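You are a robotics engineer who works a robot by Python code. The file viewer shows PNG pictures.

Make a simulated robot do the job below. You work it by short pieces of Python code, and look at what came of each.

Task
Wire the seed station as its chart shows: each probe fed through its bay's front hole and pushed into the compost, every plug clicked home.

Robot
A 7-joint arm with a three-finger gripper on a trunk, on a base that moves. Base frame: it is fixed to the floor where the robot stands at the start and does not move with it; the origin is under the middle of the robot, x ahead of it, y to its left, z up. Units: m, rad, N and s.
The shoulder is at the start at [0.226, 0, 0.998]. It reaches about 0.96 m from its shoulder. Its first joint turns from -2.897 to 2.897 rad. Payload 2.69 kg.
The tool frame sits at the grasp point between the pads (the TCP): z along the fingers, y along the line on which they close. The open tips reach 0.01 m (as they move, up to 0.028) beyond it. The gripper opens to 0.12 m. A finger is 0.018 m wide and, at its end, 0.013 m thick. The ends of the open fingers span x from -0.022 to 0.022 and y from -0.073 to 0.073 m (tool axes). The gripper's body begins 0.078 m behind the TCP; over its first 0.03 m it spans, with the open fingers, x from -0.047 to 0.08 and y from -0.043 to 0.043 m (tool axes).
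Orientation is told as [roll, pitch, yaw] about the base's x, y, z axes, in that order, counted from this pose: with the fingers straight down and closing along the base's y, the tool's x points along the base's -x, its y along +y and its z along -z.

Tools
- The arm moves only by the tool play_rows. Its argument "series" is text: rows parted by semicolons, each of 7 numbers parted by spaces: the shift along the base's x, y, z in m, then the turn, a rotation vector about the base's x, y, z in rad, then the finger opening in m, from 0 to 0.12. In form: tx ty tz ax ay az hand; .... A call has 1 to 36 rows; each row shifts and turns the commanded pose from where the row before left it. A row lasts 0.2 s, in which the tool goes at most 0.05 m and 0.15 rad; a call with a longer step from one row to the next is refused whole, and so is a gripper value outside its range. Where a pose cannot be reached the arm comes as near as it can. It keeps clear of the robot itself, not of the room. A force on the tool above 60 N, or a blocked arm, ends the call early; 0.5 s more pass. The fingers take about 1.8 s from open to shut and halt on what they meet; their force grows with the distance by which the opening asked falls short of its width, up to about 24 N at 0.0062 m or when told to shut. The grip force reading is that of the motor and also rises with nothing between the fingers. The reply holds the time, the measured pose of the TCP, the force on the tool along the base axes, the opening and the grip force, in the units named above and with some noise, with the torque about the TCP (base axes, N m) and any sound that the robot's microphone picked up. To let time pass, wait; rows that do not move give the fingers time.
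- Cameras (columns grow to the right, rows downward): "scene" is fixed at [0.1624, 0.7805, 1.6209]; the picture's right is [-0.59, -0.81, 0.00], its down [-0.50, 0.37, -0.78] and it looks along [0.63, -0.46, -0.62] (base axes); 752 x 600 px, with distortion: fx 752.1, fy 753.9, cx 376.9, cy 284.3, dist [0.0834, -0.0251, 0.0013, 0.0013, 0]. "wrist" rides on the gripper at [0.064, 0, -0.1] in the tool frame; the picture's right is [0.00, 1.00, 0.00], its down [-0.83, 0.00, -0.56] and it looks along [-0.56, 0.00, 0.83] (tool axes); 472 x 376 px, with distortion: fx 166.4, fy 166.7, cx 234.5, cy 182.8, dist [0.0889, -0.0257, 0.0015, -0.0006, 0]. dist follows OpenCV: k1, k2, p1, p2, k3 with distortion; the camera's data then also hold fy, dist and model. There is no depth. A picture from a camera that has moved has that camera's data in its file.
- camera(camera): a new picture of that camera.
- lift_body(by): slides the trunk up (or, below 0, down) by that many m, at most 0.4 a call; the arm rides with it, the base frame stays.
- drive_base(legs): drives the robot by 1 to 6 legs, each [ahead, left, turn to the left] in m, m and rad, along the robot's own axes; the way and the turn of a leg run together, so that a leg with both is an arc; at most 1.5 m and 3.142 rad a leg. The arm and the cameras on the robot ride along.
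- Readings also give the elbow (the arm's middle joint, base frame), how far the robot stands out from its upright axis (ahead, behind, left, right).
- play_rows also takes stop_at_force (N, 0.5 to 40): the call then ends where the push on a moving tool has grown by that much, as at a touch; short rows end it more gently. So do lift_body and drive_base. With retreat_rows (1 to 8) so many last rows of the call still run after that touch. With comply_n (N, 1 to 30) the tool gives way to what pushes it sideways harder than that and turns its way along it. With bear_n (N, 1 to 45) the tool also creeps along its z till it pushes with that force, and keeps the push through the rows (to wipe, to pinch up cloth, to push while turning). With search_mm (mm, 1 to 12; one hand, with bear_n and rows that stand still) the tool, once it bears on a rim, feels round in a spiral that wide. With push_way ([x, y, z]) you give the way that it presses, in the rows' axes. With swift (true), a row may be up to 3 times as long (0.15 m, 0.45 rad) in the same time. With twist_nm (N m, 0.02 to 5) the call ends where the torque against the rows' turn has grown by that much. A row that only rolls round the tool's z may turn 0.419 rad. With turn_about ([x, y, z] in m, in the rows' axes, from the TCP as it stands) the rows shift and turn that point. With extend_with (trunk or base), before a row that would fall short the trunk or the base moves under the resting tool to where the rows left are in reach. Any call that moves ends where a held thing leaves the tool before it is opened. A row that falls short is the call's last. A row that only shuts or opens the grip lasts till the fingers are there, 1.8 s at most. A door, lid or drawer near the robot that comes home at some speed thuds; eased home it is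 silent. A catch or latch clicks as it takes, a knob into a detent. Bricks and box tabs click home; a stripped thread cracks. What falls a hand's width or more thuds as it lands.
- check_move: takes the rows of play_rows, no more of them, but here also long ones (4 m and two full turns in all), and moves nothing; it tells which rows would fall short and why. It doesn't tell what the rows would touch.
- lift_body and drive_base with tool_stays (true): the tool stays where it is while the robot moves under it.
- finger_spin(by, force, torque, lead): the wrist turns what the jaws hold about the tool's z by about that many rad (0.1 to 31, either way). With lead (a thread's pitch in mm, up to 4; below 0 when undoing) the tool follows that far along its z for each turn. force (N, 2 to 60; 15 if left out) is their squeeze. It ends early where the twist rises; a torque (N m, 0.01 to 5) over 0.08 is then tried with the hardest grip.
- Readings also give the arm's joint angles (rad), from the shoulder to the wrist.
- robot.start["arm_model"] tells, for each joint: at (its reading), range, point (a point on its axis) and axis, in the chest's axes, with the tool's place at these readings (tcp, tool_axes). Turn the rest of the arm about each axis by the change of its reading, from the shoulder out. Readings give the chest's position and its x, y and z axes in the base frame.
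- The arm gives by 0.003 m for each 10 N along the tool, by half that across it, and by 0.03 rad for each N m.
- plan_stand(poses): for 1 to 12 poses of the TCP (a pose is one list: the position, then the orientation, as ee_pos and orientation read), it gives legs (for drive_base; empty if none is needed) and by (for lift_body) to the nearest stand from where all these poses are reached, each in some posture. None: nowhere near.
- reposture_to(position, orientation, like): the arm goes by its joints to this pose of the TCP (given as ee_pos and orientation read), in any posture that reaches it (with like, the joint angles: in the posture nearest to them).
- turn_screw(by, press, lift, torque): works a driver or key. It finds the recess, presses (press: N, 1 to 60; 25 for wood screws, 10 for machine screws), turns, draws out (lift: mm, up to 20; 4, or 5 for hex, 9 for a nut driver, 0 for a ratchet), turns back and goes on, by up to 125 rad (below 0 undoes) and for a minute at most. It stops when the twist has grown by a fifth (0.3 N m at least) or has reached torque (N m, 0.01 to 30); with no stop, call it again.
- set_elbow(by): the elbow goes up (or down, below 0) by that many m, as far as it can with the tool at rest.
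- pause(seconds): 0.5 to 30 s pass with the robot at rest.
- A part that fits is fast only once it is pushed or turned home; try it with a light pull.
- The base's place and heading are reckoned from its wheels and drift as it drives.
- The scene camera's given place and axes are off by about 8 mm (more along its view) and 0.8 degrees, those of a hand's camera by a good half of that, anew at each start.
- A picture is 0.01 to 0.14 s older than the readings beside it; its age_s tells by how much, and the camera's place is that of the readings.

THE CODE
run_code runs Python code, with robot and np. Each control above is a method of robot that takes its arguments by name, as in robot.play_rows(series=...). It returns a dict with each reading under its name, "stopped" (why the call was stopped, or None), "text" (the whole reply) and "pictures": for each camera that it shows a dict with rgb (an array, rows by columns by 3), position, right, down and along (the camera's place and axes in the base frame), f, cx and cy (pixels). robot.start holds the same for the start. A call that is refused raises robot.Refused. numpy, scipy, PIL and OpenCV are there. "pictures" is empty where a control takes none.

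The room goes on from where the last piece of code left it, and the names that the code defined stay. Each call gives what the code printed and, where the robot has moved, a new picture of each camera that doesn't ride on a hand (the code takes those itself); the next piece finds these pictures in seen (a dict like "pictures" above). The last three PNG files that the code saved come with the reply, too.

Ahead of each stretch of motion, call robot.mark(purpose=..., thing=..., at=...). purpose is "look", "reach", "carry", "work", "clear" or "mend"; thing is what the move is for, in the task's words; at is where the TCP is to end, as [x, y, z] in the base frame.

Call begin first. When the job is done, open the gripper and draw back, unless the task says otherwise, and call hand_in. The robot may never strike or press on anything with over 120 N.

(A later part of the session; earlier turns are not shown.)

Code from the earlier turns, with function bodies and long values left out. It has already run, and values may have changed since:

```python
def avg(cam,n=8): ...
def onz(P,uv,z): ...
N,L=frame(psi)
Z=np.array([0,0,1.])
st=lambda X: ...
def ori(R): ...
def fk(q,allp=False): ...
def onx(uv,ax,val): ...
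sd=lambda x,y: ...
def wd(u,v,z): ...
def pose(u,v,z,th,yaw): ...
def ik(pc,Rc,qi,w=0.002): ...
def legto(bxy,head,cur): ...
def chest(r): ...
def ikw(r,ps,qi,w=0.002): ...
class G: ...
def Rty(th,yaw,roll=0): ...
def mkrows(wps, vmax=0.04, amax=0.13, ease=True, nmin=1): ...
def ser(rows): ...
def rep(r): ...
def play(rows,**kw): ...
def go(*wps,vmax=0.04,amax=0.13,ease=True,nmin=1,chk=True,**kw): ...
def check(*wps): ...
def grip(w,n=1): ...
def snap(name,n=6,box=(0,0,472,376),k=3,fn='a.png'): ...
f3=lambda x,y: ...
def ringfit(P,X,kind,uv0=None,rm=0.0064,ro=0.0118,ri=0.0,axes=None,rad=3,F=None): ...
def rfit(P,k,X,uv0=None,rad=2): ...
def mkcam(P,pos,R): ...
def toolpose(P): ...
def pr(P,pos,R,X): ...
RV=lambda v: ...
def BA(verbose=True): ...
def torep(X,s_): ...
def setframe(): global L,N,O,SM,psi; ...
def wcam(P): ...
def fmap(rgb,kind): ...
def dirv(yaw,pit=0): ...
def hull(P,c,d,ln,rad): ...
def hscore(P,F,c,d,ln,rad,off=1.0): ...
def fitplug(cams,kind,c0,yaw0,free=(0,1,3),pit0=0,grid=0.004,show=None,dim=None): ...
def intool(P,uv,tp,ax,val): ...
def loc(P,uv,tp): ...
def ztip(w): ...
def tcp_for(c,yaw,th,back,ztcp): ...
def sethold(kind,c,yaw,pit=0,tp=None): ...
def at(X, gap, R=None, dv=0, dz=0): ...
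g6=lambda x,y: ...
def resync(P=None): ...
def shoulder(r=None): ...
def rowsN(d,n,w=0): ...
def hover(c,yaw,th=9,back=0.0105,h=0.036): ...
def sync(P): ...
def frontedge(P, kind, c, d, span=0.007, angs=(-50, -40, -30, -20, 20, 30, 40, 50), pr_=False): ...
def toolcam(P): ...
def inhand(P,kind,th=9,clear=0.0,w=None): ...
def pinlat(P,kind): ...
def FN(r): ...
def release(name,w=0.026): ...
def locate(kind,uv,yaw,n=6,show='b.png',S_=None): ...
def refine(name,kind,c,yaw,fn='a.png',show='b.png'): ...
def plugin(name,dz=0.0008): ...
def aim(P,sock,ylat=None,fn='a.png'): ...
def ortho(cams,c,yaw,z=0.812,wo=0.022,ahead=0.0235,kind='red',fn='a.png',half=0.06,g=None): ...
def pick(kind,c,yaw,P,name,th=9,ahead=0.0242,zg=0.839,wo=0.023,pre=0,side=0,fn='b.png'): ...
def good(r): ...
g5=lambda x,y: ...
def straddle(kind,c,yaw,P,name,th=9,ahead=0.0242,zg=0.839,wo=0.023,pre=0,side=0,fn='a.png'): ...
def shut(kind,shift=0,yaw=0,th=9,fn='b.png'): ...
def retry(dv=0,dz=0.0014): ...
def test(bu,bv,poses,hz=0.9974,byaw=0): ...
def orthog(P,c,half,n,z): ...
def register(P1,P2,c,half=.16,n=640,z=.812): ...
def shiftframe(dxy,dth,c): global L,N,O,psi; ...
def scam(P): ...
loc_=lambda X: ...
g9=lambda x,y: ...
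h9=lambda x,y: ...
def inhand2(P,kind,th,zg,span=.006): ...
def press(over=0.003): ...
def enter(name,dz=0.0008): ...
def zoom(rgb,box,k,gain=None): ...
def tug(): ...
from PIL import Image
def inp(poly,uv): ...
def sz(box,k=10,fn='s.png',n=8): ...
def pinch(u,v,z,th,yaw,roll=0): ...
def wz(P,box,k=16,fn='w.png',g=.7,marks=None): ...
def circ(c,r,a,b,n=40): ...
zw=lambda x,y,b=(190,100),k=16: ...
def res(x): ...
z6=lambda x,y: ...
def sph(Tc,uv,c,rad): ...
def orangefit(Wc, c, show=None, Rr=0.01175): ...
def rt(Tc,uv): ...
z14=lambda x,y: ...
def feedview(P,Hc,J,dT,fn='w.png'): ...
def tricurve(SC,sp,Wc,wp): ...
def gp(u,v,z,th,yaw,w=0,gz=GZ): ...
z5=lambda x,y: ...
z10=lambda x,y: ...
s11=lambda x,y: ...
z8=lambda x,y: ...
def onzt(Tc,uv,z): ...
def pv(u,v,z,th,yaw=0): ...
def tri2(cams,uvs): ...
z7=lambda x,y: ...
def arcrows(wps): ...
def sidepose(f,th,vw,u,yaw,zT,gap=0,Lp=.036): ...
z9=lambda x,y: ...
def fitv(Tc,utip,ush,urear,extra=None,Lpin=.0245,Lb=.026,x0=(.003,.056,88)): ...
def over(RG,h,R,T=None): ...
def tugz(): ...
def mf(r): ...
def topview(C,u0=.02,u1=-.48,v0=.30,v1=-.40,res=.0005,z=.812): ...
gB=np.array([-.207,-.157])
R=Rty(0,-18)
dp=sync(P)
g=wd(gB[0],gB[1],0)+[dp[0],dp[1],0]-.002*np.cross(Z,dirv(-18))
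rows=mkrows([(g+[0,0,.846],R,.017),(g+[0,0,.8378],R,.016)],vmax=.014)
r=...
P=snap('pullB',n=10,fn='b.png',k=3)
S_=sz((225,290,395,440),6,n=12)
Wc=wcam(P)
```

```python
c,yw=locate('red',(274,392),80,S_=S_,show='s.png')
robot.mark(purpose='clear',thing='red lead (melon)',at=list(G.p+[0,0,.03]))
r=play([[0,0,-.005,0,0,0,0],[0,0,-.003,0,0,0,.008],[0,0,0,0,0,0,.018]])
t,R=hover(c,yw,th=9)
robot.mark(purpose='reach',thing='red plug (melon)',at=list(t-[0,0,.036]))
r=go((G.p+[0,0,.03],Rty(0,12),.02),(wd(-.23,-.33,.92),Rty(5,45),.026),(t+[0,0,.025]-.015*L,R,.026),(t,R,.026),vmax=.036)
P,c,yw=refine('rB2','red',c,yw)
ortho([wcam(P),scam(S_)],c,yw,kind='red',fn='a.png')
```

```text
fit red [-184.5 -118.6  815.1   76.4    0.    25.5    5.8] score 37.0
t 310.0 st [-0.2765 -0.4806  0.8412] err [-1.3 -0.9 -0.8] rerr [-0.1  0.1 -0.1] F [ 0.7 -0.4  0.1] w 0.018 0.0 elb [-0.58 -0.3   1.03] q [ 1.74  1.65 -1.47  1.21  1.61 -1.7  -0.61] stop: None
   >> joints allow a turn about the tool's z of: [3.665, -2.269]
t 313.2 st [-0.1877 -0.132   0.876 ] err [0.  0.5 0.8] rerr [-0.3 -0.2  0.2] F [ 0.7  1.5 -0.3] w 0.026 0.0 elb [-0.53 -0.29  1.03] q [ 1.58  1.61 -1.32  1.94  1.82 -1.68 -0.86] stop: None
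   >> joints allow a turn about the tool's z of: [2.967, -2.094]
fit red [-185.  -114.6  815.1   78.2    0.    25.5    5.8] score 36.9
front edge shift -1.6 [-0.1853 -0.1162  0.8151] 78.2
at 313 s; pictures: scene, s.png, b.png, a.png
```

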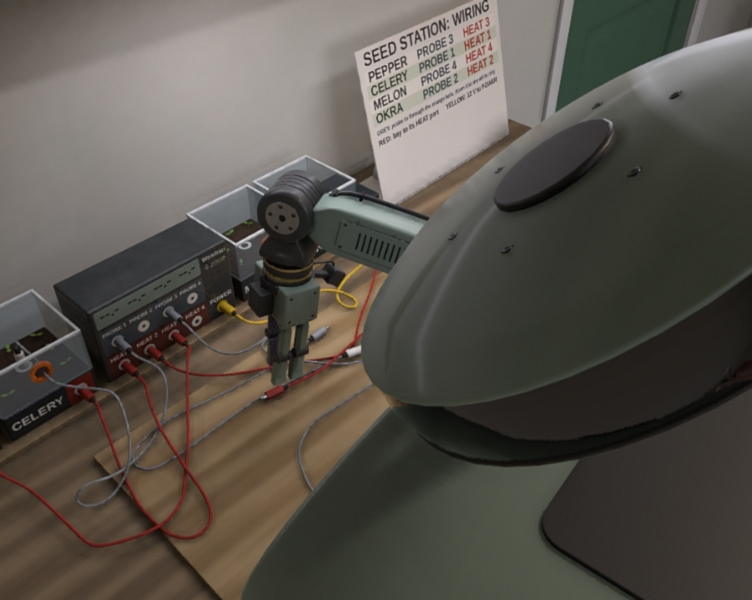

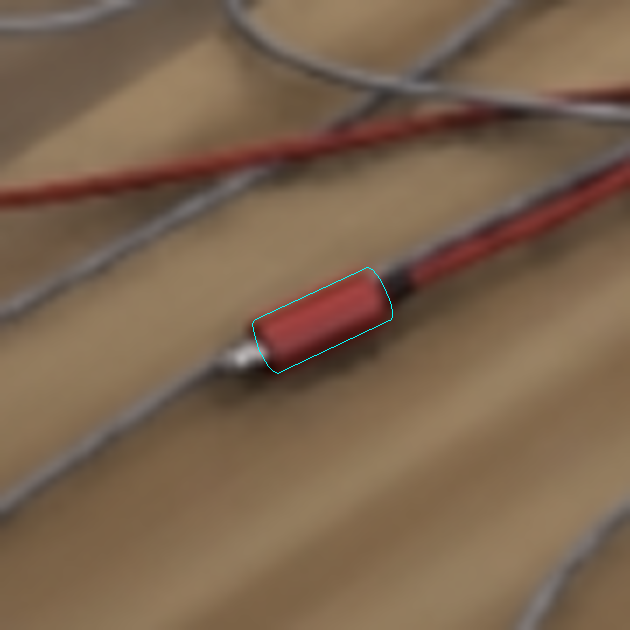

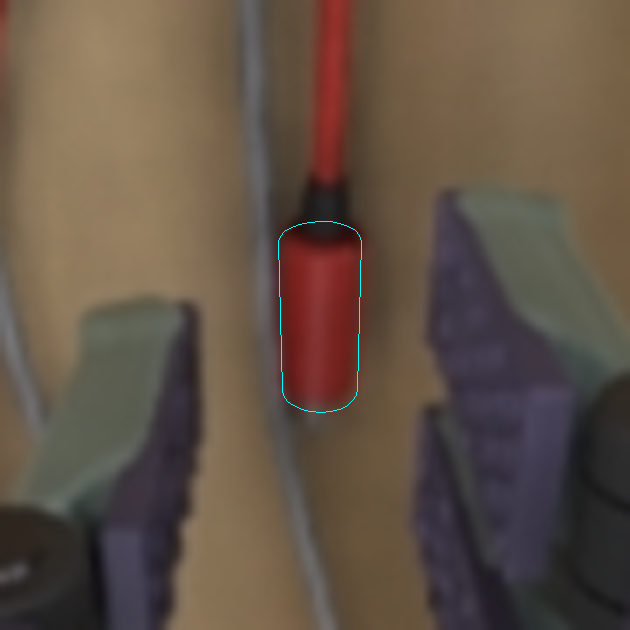

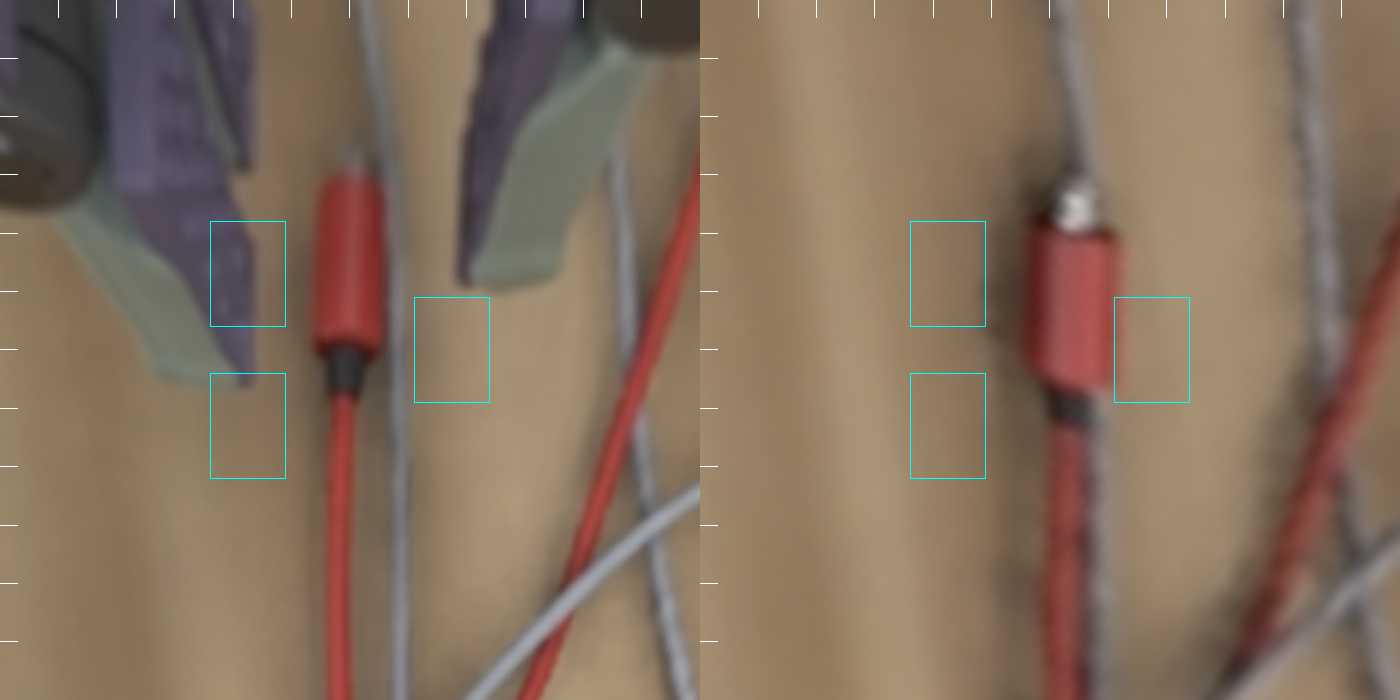

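```python
r=pick('red',c,yw,P,'red plug (melon)',th=5,zg=.8395,wo=.025,ahead=.0246)
print(G.hs,G.hd)
t,R=at(SM['melonH'],.03)
wpsP=[(G.p+[0,0,.025],Rty(5,74),0),(wd(-.15,-.2,.90),Rty(5,45),0),(t-.035*N+.012*L+[0,0,.018],Rty(5,8),0),(t,R,0)]
check(*wpsP,(t+.034*N,R,0))
```

```text
t 315.4 st [-0.1882 -0.13    0.8386] err [ 0.1 -0.5 -0.9] rerr [ 0.2 -0.4  0.2] F [0.  0.  4.2] w 0.0123 22.2 elb [-0.52 -0.29  1.01] q [ 1.57  1.58 -1.4   1.98  1.72 -1.66 -0.85] stop: None
   >> joints allow a turn about the tool's z of: [3.84, -2.094]
shoulder in tool [-0.0238  0.      0.0245] ahead of G 23.9
[-0.0238  0.      0.0245] [-0.9962  0.      0.0872]
14 every row is in reach
at 315 s; pictures: scene, b.png
```

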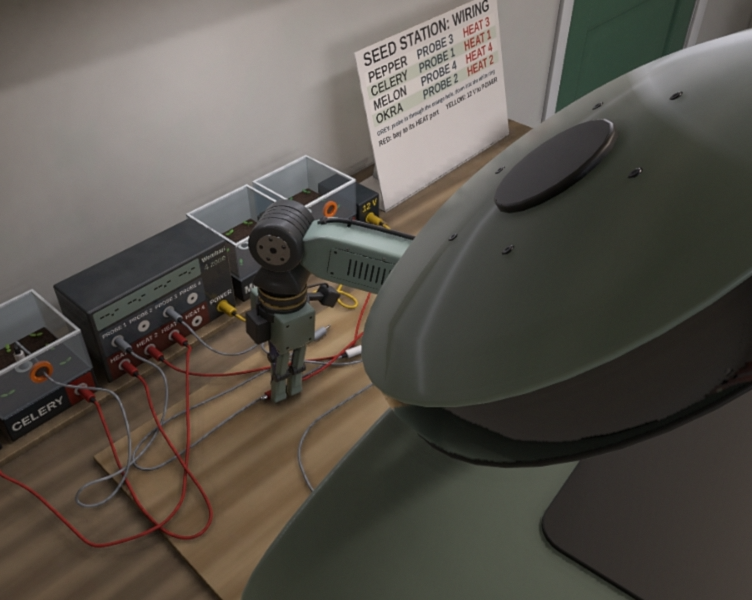

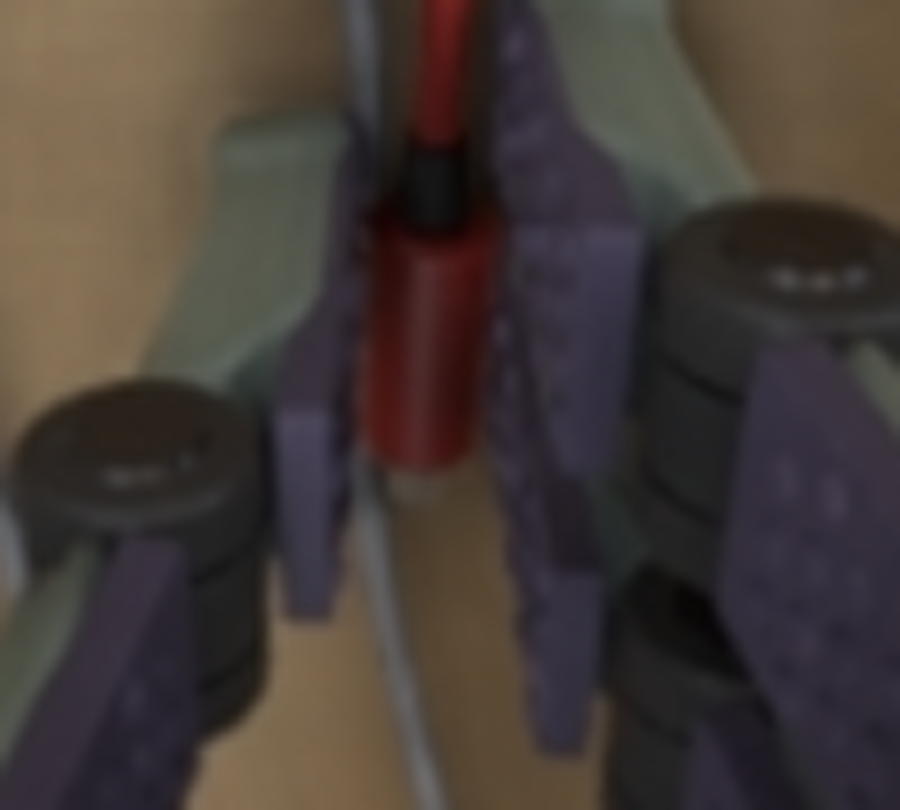

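```python
robot.mark(purpose='carry',thing='red plug (melon)',at=list(t))
r=go(wpsP[0],vmax=.014)
P=snap('rB2l',n=8,box=(190,120,290,230),k=8,fn='b.png')
```

```text
t 316.6 st [-0.1872 -0.1302  0.8631] err [ 1.2 -0.5 -1.4] rerr [-0.1  0.2 -0.1] F [ 0.  -0.4 -0.1] w 0.0123 21.6 elb [-0.52 -0.29  1.03] q [ 1.56  1.64 -1.36  1.96  1.78 -1.68 -0.78] stop: None
   >> joints allow a turn about the tool's z of: [3.316, -2.269]
at 317 s; pictures: scene, b.png
```

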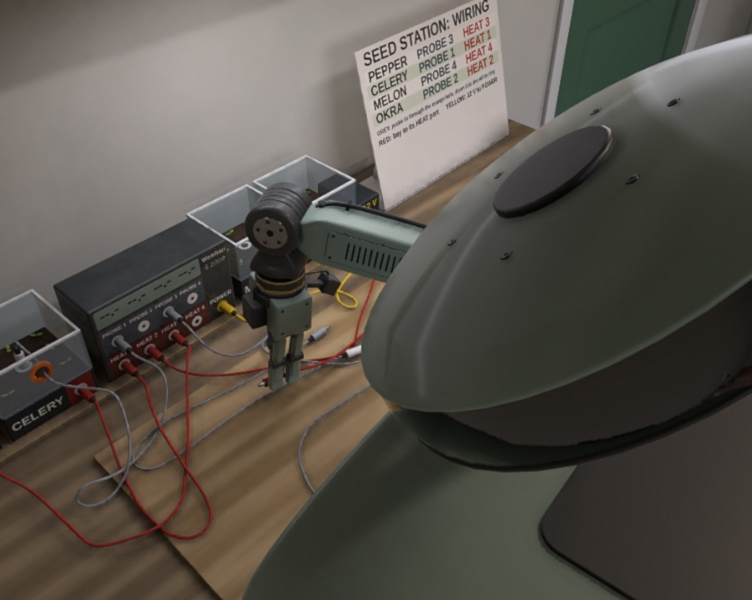

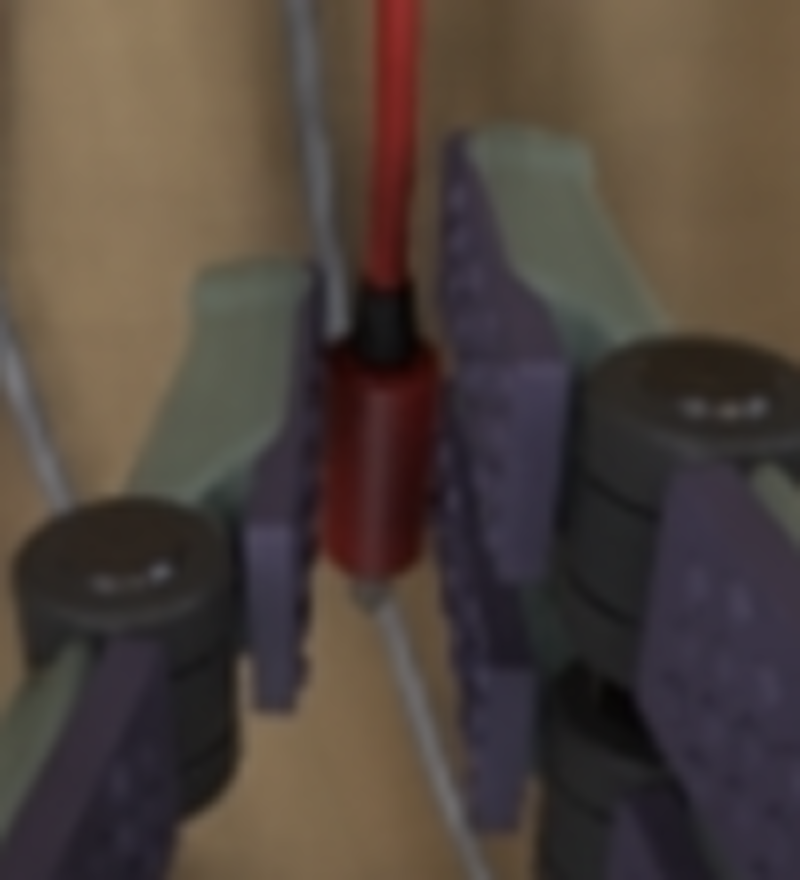

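```python
t,R=at(SM['melonH'],.024)
r=go((wd(-.155,-.2,.905),Rty(5,48),0),(t-.025*N+.014*L+[0,0,.025],Rty(5,8),0),(t+[0,0,.002],R,0),vmax=.03)
P=snap('mH',n=10,box=(150,110,320,280),k=5,fn='b.png')
X=aim(P,'melonH')
```

```text
t 319.4 st [-0.0501 -0.3171  0.8564] err [-0.3 -0.1 -1.7] rerr [-0.1  0.1  0.1] F [-0.8 -0.3 -0.9] w 0.0123 22.4 elb [-0.42 -0.25  1.04] q [ 1.28  1.7  -1.5   1.11  1.65 -1.61 -0.07] stop: None
   >> joints allow a turn about the tool's z of: [3.142, -2.793]
front edge moved -0.4
socket [-0.     -0.316   0.8346] model [ 0.0001 -0.3172  0.8338] score 78 body lat -0.7
at 319 s; pictures: scene, b.png, a.png
```

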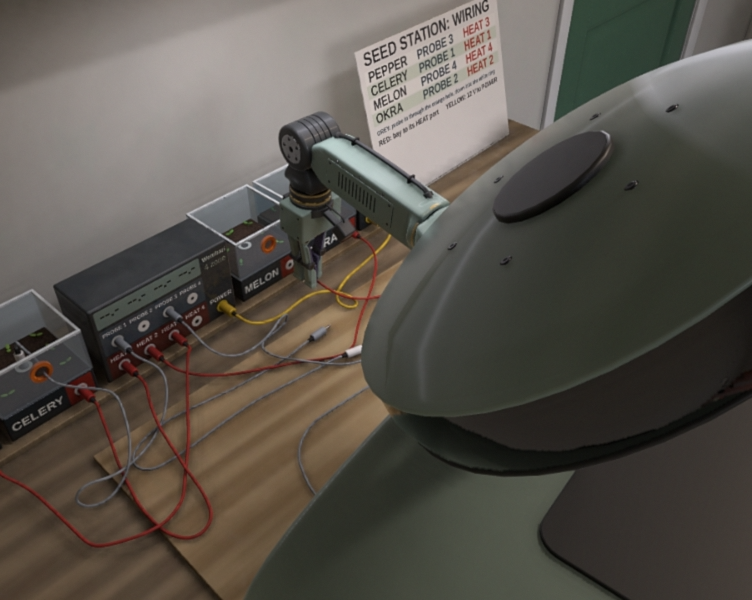

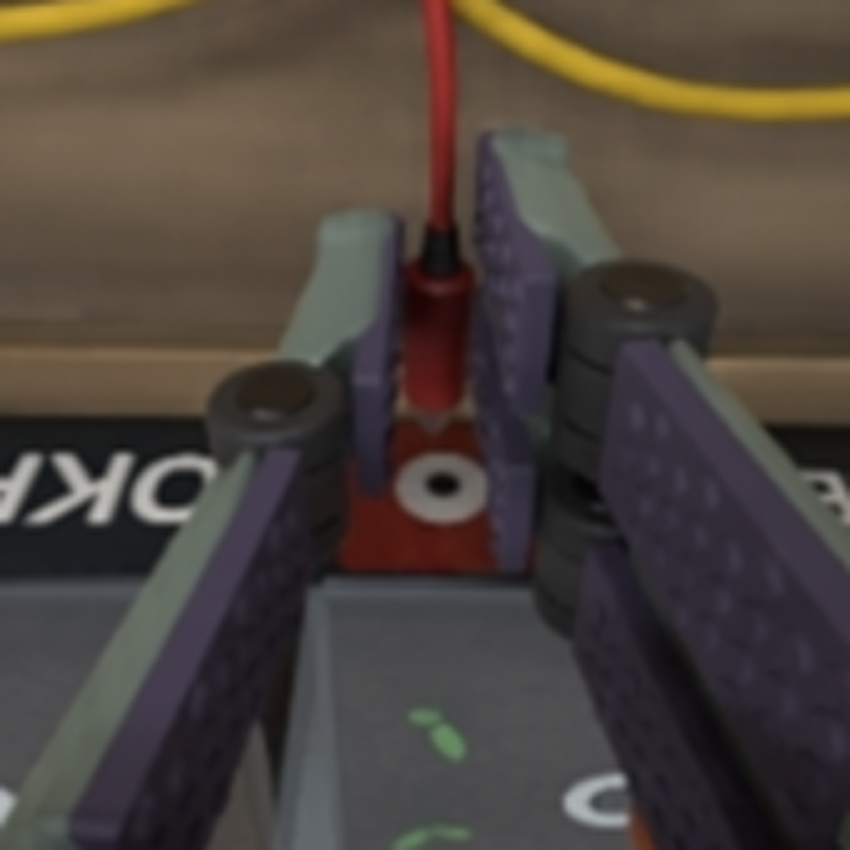

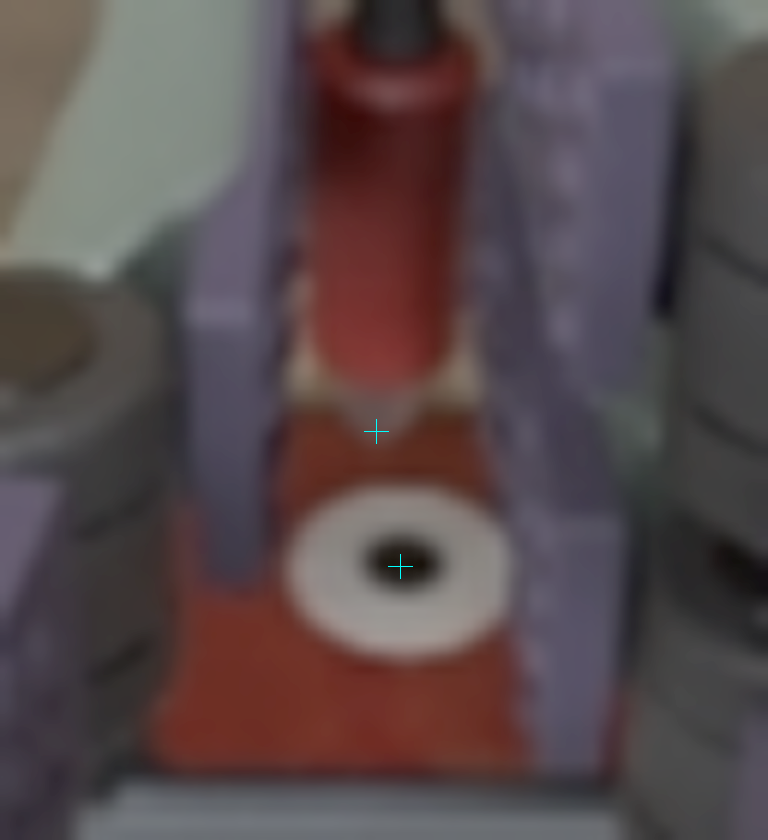

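```python
ok=plugin('red plug (melon)',dz=.0004);print(ok)
P=snap('mHb',n=8,box=(205,160,269,230),k=12,fn='b.png')
```

```text
t 320.1 st [-0.0378 -0.3156  0.8571] err [1.6 0.  0. ] rerr [-0.1  0.1  0.1] F [-0.5  0.3 -0.3] w 0.0123 22.4 elb [-0.41 -0.25  1.04] q [ 1.24  1.69 -1.5   1.06  1.65 -1.61 -0.09] stop: None
   >> joints allow a turn about the tool's z of: [3.142, -2.793]
t 321.6 st [-0.0332 -0.3151  0.8572] err [0. 0. 0.] rerr [0. 0. 0.] F [0.6 0.6 0.7] w 0.0117 21.7 elb [-0.41 -0.24  1.05] q [ 1.23  1.69 -1.51  1.04  1.65 -1.6  -0.09] stop: stopped in row 4: the force on the tool changed by as much as was asked; the commanded pose now lies on the row's line, as far along as the tool got
   >> joints allow a turn about the tool's z of: [3.142, -2.793]
   >> stopped in row 4: the force on the tool changed by as much as was asked; the commanded pose now lies on the row's line, as far along as the tool got
shoulder [-0.0075 -0.315   0.8348]
False
at 322 s; pictures: scene, b.png
```

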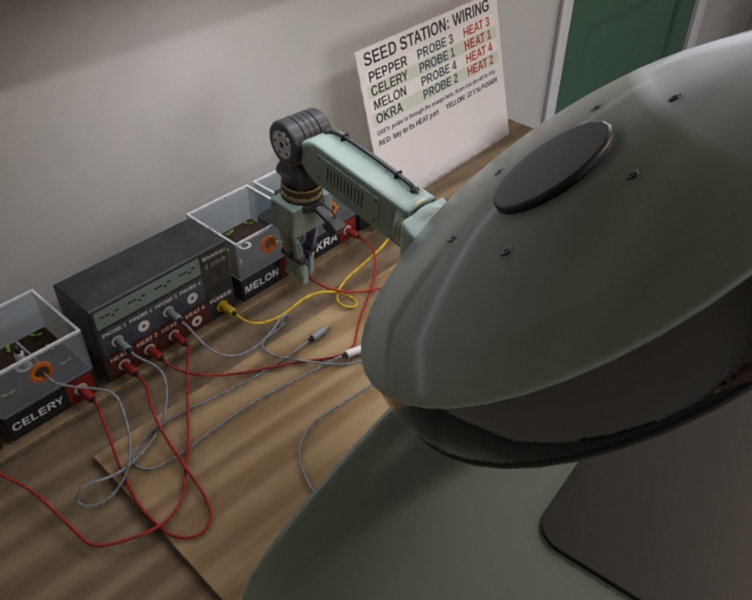

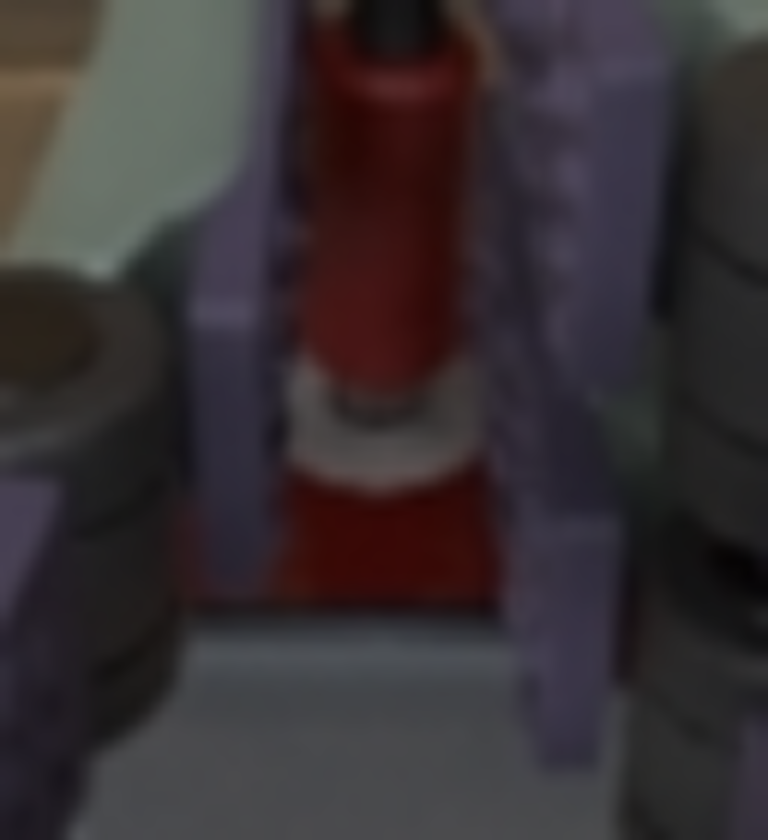

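```python
r=play([list(.0016*N+[0,0,.0002])+[0,0,0,0]]+[list(.0016*N)+[0,0,0,0]]*2,stop_at_force=9);print(shoulder())
if shoulder()[0]>-.0052:
    sn='snap' in r['text'] or press();print('snap',sn)
    if sn: tug()
P=snap('mHb',n=8,box=(205,160,269,230),k=12,fn='b.png')
```

```text
t 323.0 st [-0.0317 -0.3157  0.8573] err [0. 0. 0.] rerr [0. 0. 0.] F [-0.6  0.5  2.6] w 0.0117 21.2 elb [-0.4  -0.25  1.05] q [ 1.21  1.69 -1.51  1.02  1.65 -1.61 -0.1 ] stop: stopped in row 3: the force on the tool changed by as much as was asked; the commanded pose now lies on the row's line, as far along as the tool got
   >> joints allow a turn about the tool's z of: [3.142, -2.793]
   >> stopped in row 3: the force on the tool changed by as much as was asked; the commanded pose now lies on the row's line, as far along as the tool got
[-0.006  -0.3156  0.8348]
at 323 s; pictures: scene, b.png
```

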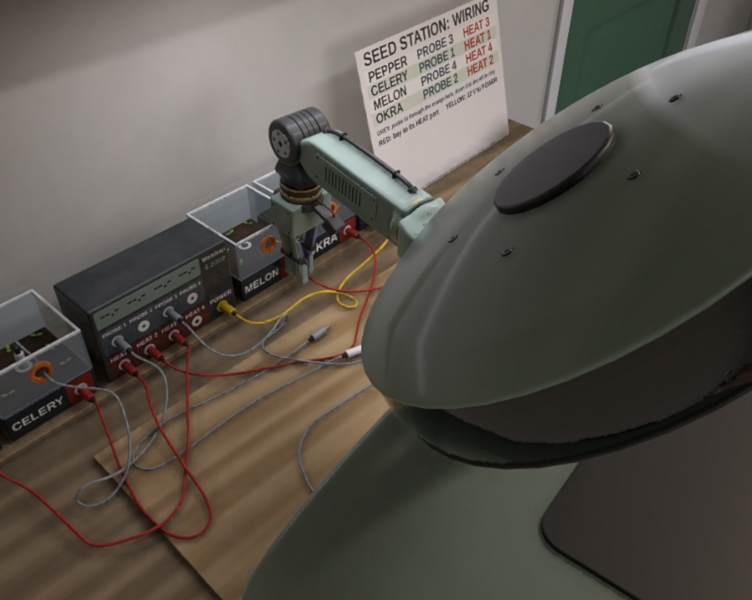

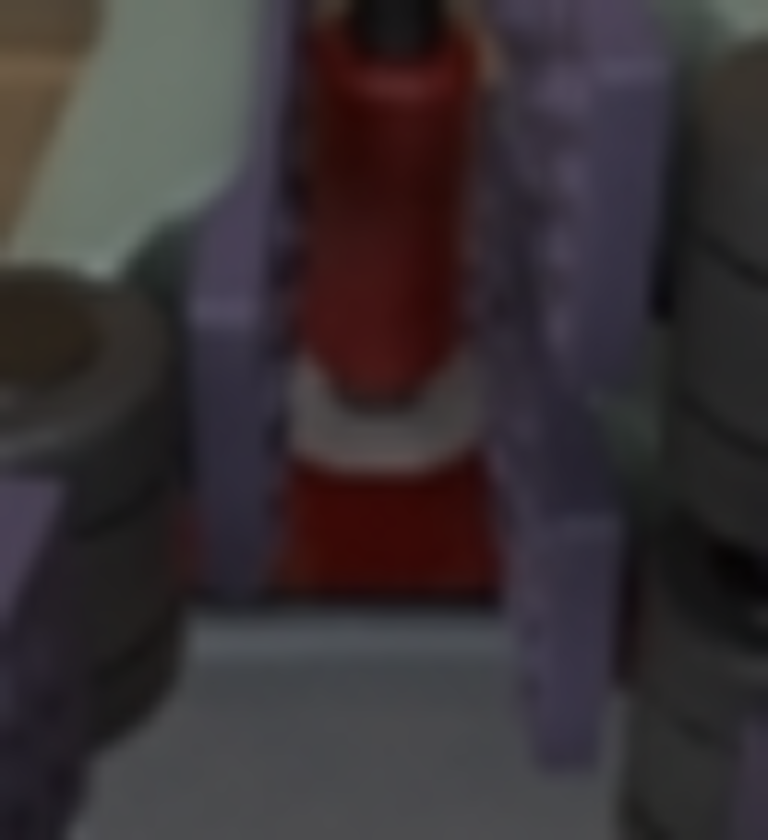

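```python
r=play([list(.002*N+[0,0,.0009])+[0,0,0,0]]+[list(.002*N)+[0,0,0,0]]*3,stop_at_force=18);print(shoulder())
P=snap('mHb',n=8,box=(205,160,269,230),k=12,fn='b.png')
```

```text
t 324.2 st [-0.0278 -0.314   0.8575] err [-4.3  0.8 -0.7] rerr [ 0.1  0.4 -0.2] F [-10.8   2.7   1.4] w 0.0117 21.9 elb [-0.4  -0.24  1.05] q [ 1.19  1.69 -1.51  0.98  1.65 -1.61 -0.12] stop: None
   >> joints allow a turn about the tool's z of: [3.142, -2.793]
   >> heard: snap
[-0.0021 -0.3139  0.835 ]
at 324 s; pictures: scene, b.png
```

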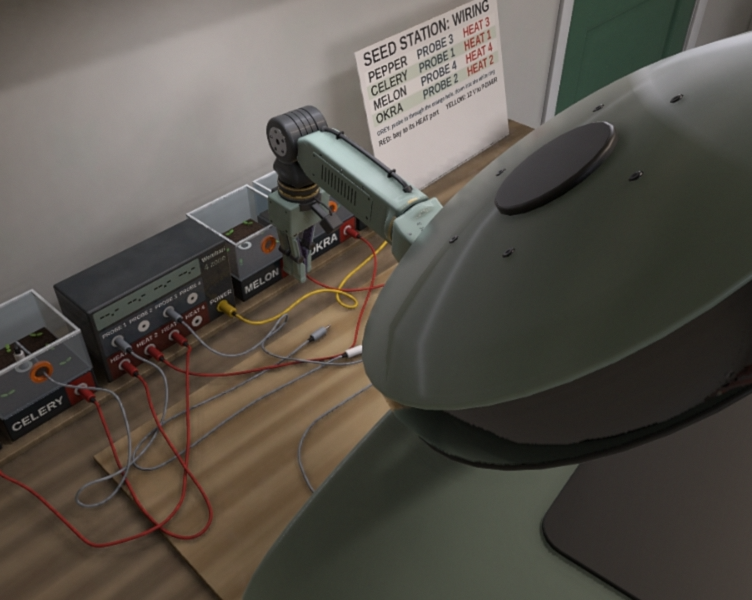

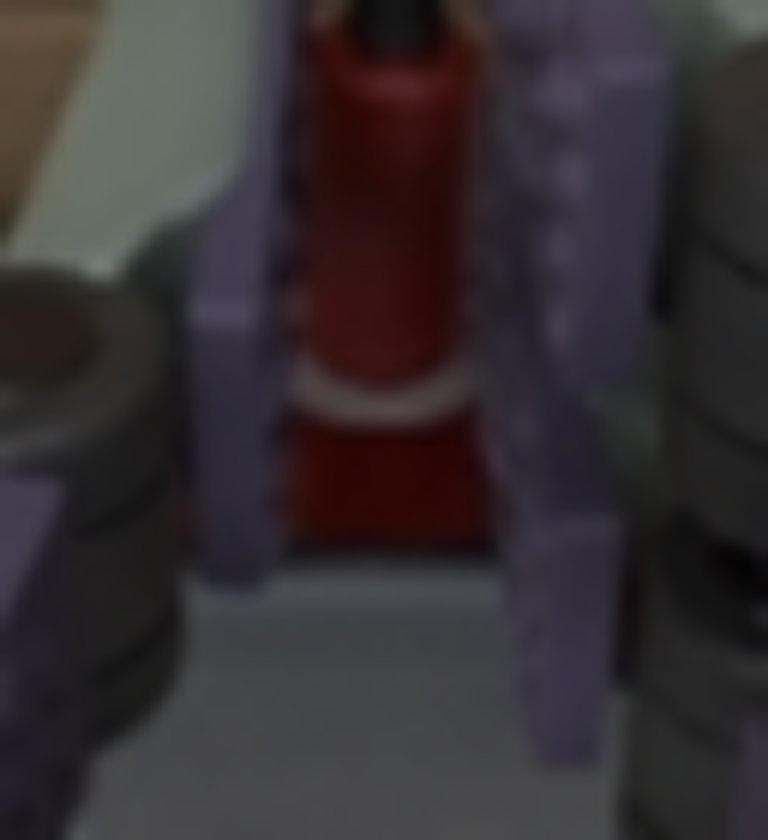

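```python
f=tug()
if f<1.3:
    r=play(rowsN(-.001,1)+[[0]*7]*2);f=FN(r);print('pull',f,shoulder())
if f>1.2:
    r=release('red plug (melon)')
    robot.mark(purpose='reach',thing='pepper probe lead',at=list(wd(-.265,-.33,.84)))
    r=go((G.p+[0,0,.03]-.008*N,Rty(5,0),.026),(wd(-.14,-.31,.94),Rty(3,-50),.03),(wd(-.255,-.315,.93),Rty(2,-118),.034),vmax=.036)
    P=snap('w3view',n=10,fn='b.png',k=2);Wc=wcam(P)
    Image.fromarray(topview(Wc,u0=-.12,u1=-.44,v0=-.16,v1=-.52,res=.0003,z=.813)).save('a.png')
```

```text
t 325.3 st [-0.0282 -0.3138  0.8571] err [ 0.4  1.9 -1.1] rerr [ 0.1 -0.6 -0.3] F [3.5 0.3 1.2] w 0.0117 21.4 elb [-0.4  -0.24  1.05] q [ 1.21  1.69 -1.5   1.01  1.64 -1.6  -0.1 ] stop: None
   >> mean force: [3.06, 0.32, -0.16]
   >> joints allow a turn about the tool's z of: [3.142, -2.793]
pull 3.1 shoulder [-0.0025 -0.3137  0.8346]
t 326.3 st [-0.0273 -0.3155  0.8566] err [ 0.7  0.3 -1.6] rerr [ 0.1 -0.6 -0.3] F [-0.7  0.2  0.7] w 0.0263 0.0 elb [-0.4  -0.24  1.05] q [ 1.21  1.69 -1.5   1.01  1.64 -1.6  -0.1 ] stop: None
   >> joints allow a turn about the tool's z of: [3.142, -2.793]
t 330.6 st [-0.2542 -0.3155  0.9296] err [ 0.9 -0.3 -0.4] rerr [-0.3  0.2 -0.3] F [ 0.8  0.5 -0.3] w 0.0335 0.0 elb [-0.61 -0.27  1.12] q [ 1.82  1.91 -1.44  1.71  1.89 -1.66  2.07] stop: None
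   >> joints allow a turn about the tool's z of: [0.524, -5.061]
at 331 s; pictures: scene, b.png, a.png
```

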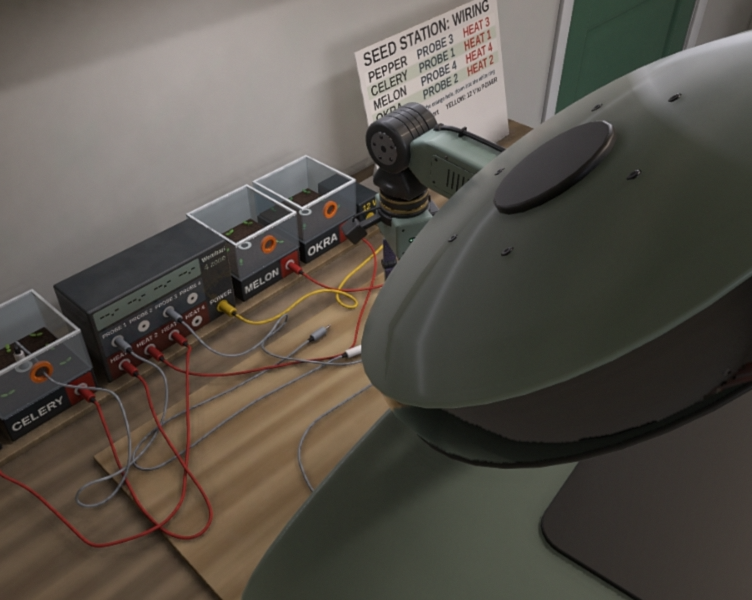

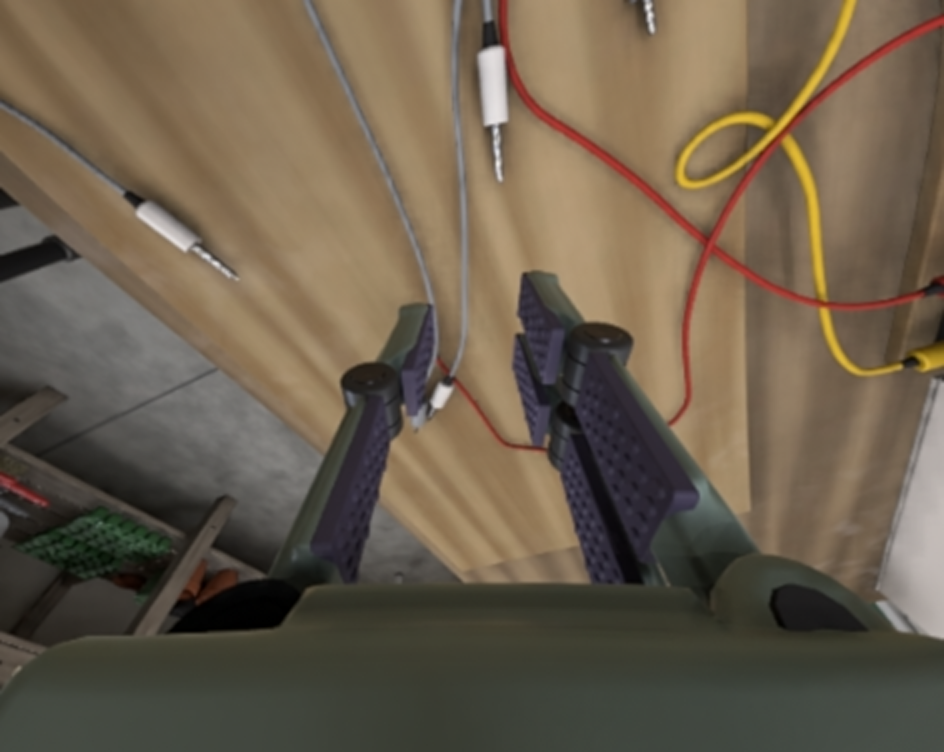

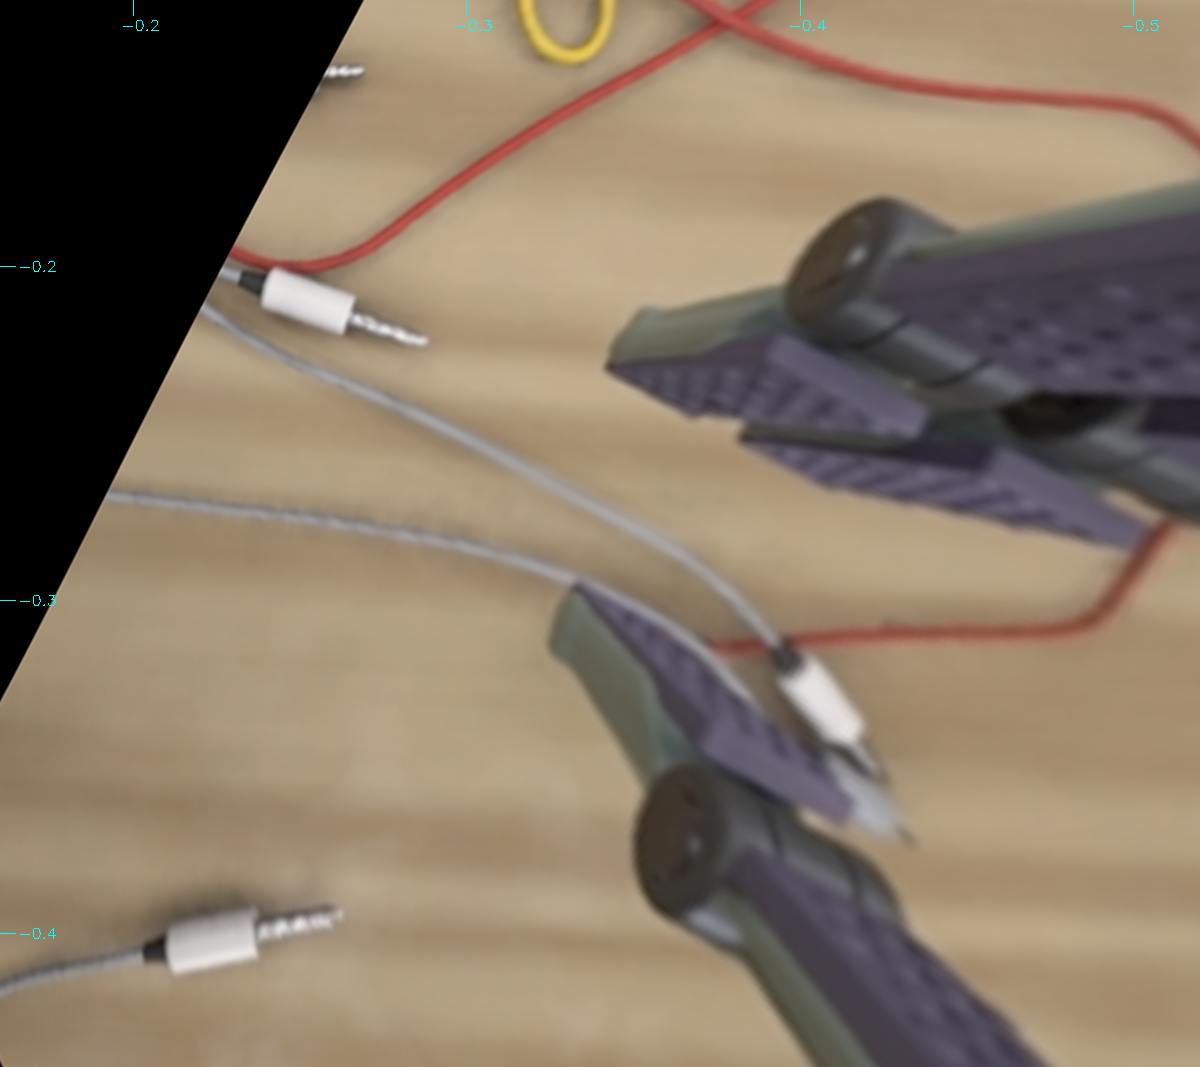

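```python
z2=lambda x,y:np.array([x,y])/2-.25
pts=[st(onz(Wc,z2(*q),.8125)) for q in ((464,240),(465,300),(465,330),(461,355),(451,378))];print(np.round(pts,4))
print(np.round([st(onz(Wc,z2(*q),.8125)) for q in ((418,245),(430,290),(437,330))],4))
g=np.array([-.2775,-.350]);yw=-119;R=Rty(0,yw)
r=go((wd(g[0],g[1],.862),R,.014),vmax=.025)
P=snap('w3c',n=8,fn=None)
ortho([wcam(P),Wc],wd(0,0,0),yw,g=wd(g[0],g[1],0),wo=.011,fn='a.png',z=.8125)
```

```text
[[-0.2547 -0.306   0.8125]
 [-0.2725 -0.3409  0.8125]
 [-0.2835 -0.3615  0.8125]
 [-0.2965 -0.3794  0.8125]
 [-0.3142 -0.3952  0.8125]]
[[-0.2812 -0.2956  0.8125]
 [-0.29   -0.3237  0.8125]
 [-0.3015 -0.3521  0.8125]]
t 332.1 st [-0.2768 -0.3476  0.8608] err [ 0.2  2.5 -1.2] rerr [-0.4  0.1 -0.1] F [-0.1 -0.7  0.5] w 0.0144 0.1 elb [-0.63 -0.28  1.09] q [ 1.88  1.8  -1.53  1.72  1.8  -1.58  2.  ] stop: None
   >> joints allow a turn about the tool's z of: [1.047, -4.887]
at 332 s; pictures: scene, a.png
```

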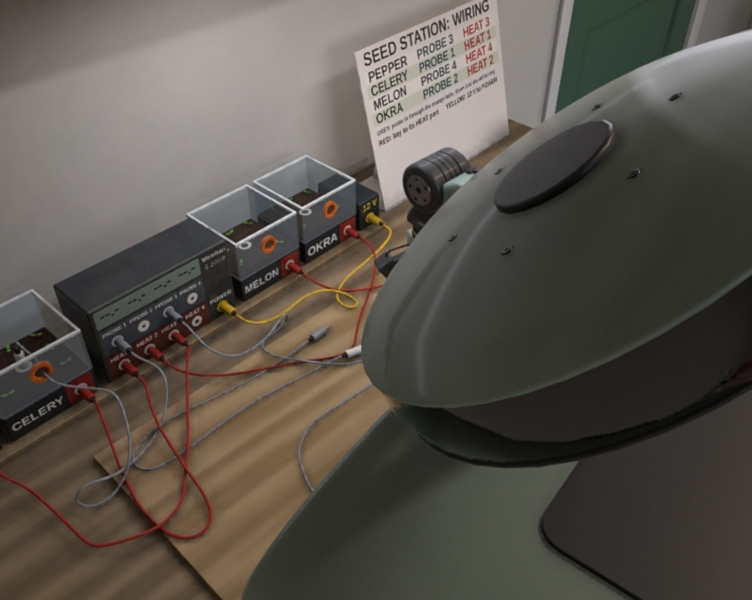

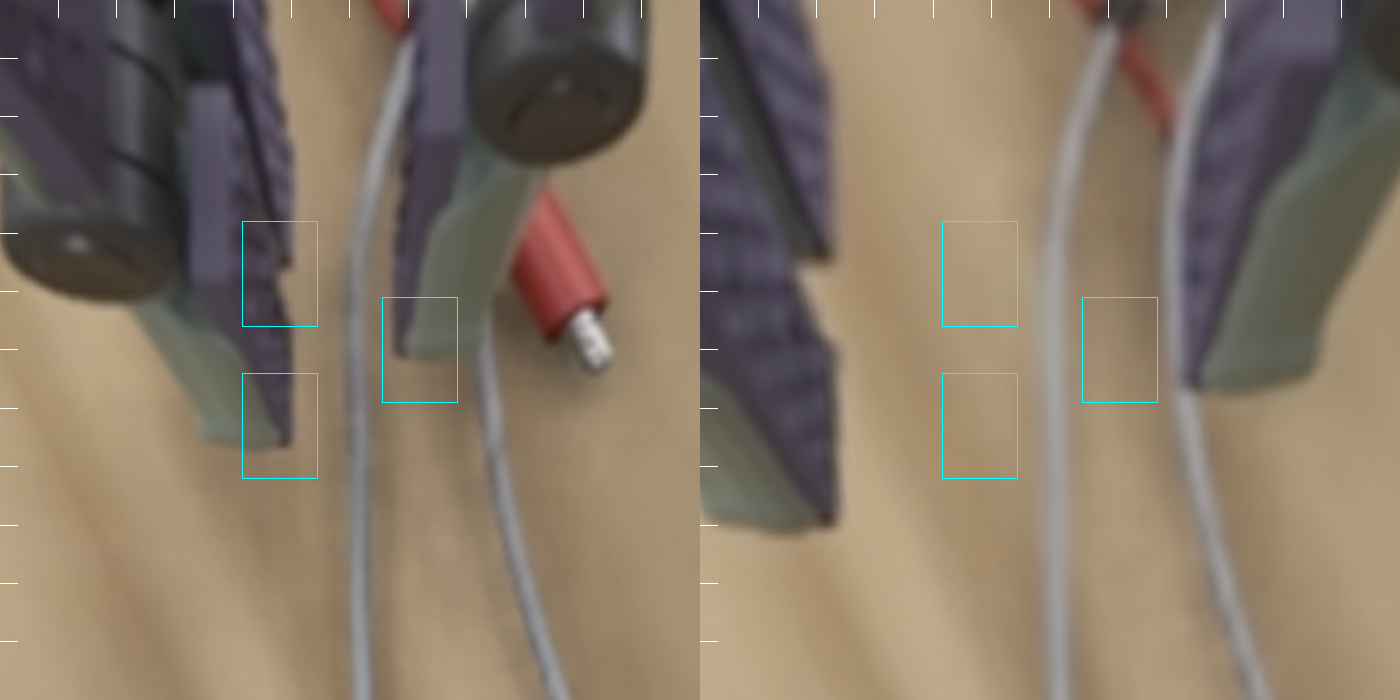

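```python
dp=sync(P);gg=wd(g[0],g[1],0)+[dp[0],dp[1],0]-.0005*np.cross(Z,dirv(yw))
rows=mkrows([(gg+[0,0,.846],R,.011),(gg+[0,0,.8375],R,.011)],vmax=.012)
r=play(np.vstack([rows,[0,0,-.001,0,0,0,.005],[0,0,-.0002,0,0,0,0],[0]*7]))
if r['grip_width']>.001:
    robot.mark(purpose='carry',thing='pepper probe',at=list(wd(-.165,.268,.829)))
    r=go((wd(-.284,-.358,.87),R,0),(wd(-.30,-.372,.925),Rty(0,-112),0),(wd(-.29,-.35,.975),Rty(0,-98),0),vmax=.025)
P=snap('w3up',n=6,fn='b.png',k=2)
```

```text
t 333.9 st [-0.2777 -0.3501  0.8356] err [ 0.7  0.3 -0.7] rerr [-0.4  0.1 -0.1] F [-0.1  0.6 -1. ] w 0.001 23.8 elb [-0.63 -0.29  1.07] q [ 1.89  1.76 -1.56  1.73  1.76 -1.56  2.01] stop: None
   >> joints allow a turn about the tool's z of: [1.047, -4.887]
at 334 s; pictures: scene, b.png
```

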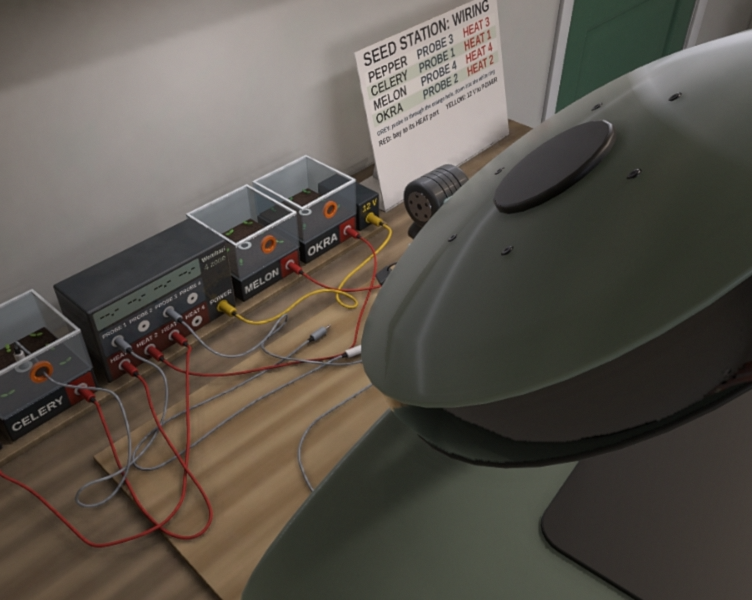

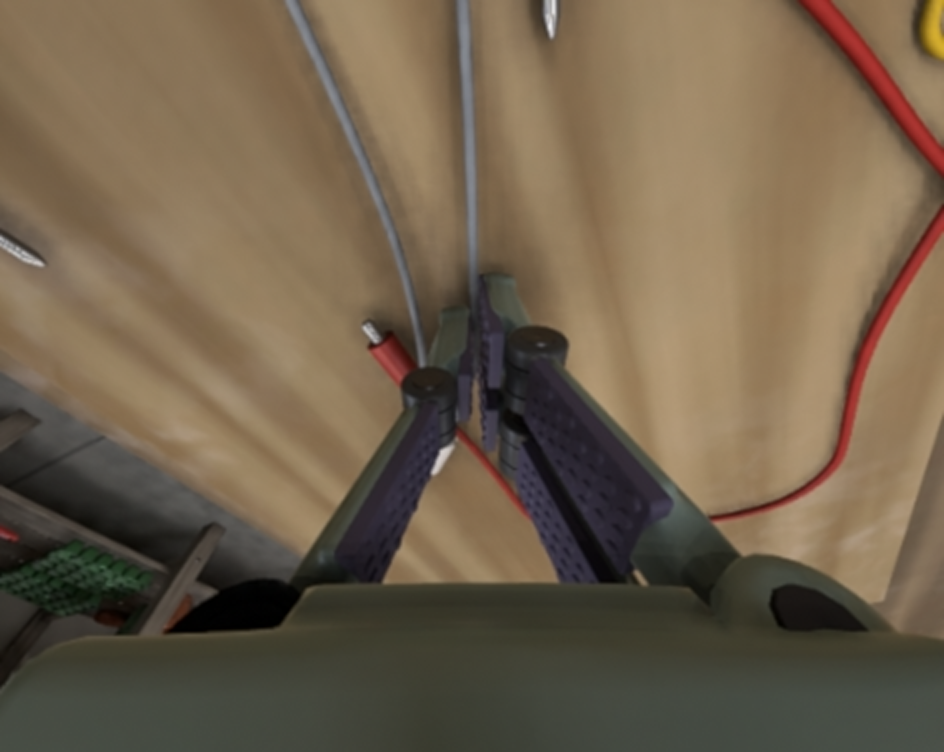

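```python
robot.mark(purpose='carry',thing='pepper probe',at=list(wd(-.165,.268,.829)))
r=go((wd(-.284,-.358,.87),R,0),(wd(-.30,-.372,.925),Rty(0,-112),0),(wd(-.29,-.35,.975),Rty(0,-98),0),vmax=.025)
P=snap('w3up',n=6,fn='b.png',k=2)
```

```text
t 336.0 st [-0.2908 -0.3504  0.9746] err [-0.7 -0.5 -0.4] rerr [-0.4  0.3 -0.2] F [-0.1  0.1 -0.1] w 0.001 23.6 elb [-0.63 -0.27  1.13] q [ 1.89  1.91 -1.35  1.61  1.92 -1.77  1.59] stop: None
   >> joints allow a turn about the tool's z of: [0.349, -4.538]
at 336 s; pictures: scene, b.png
```

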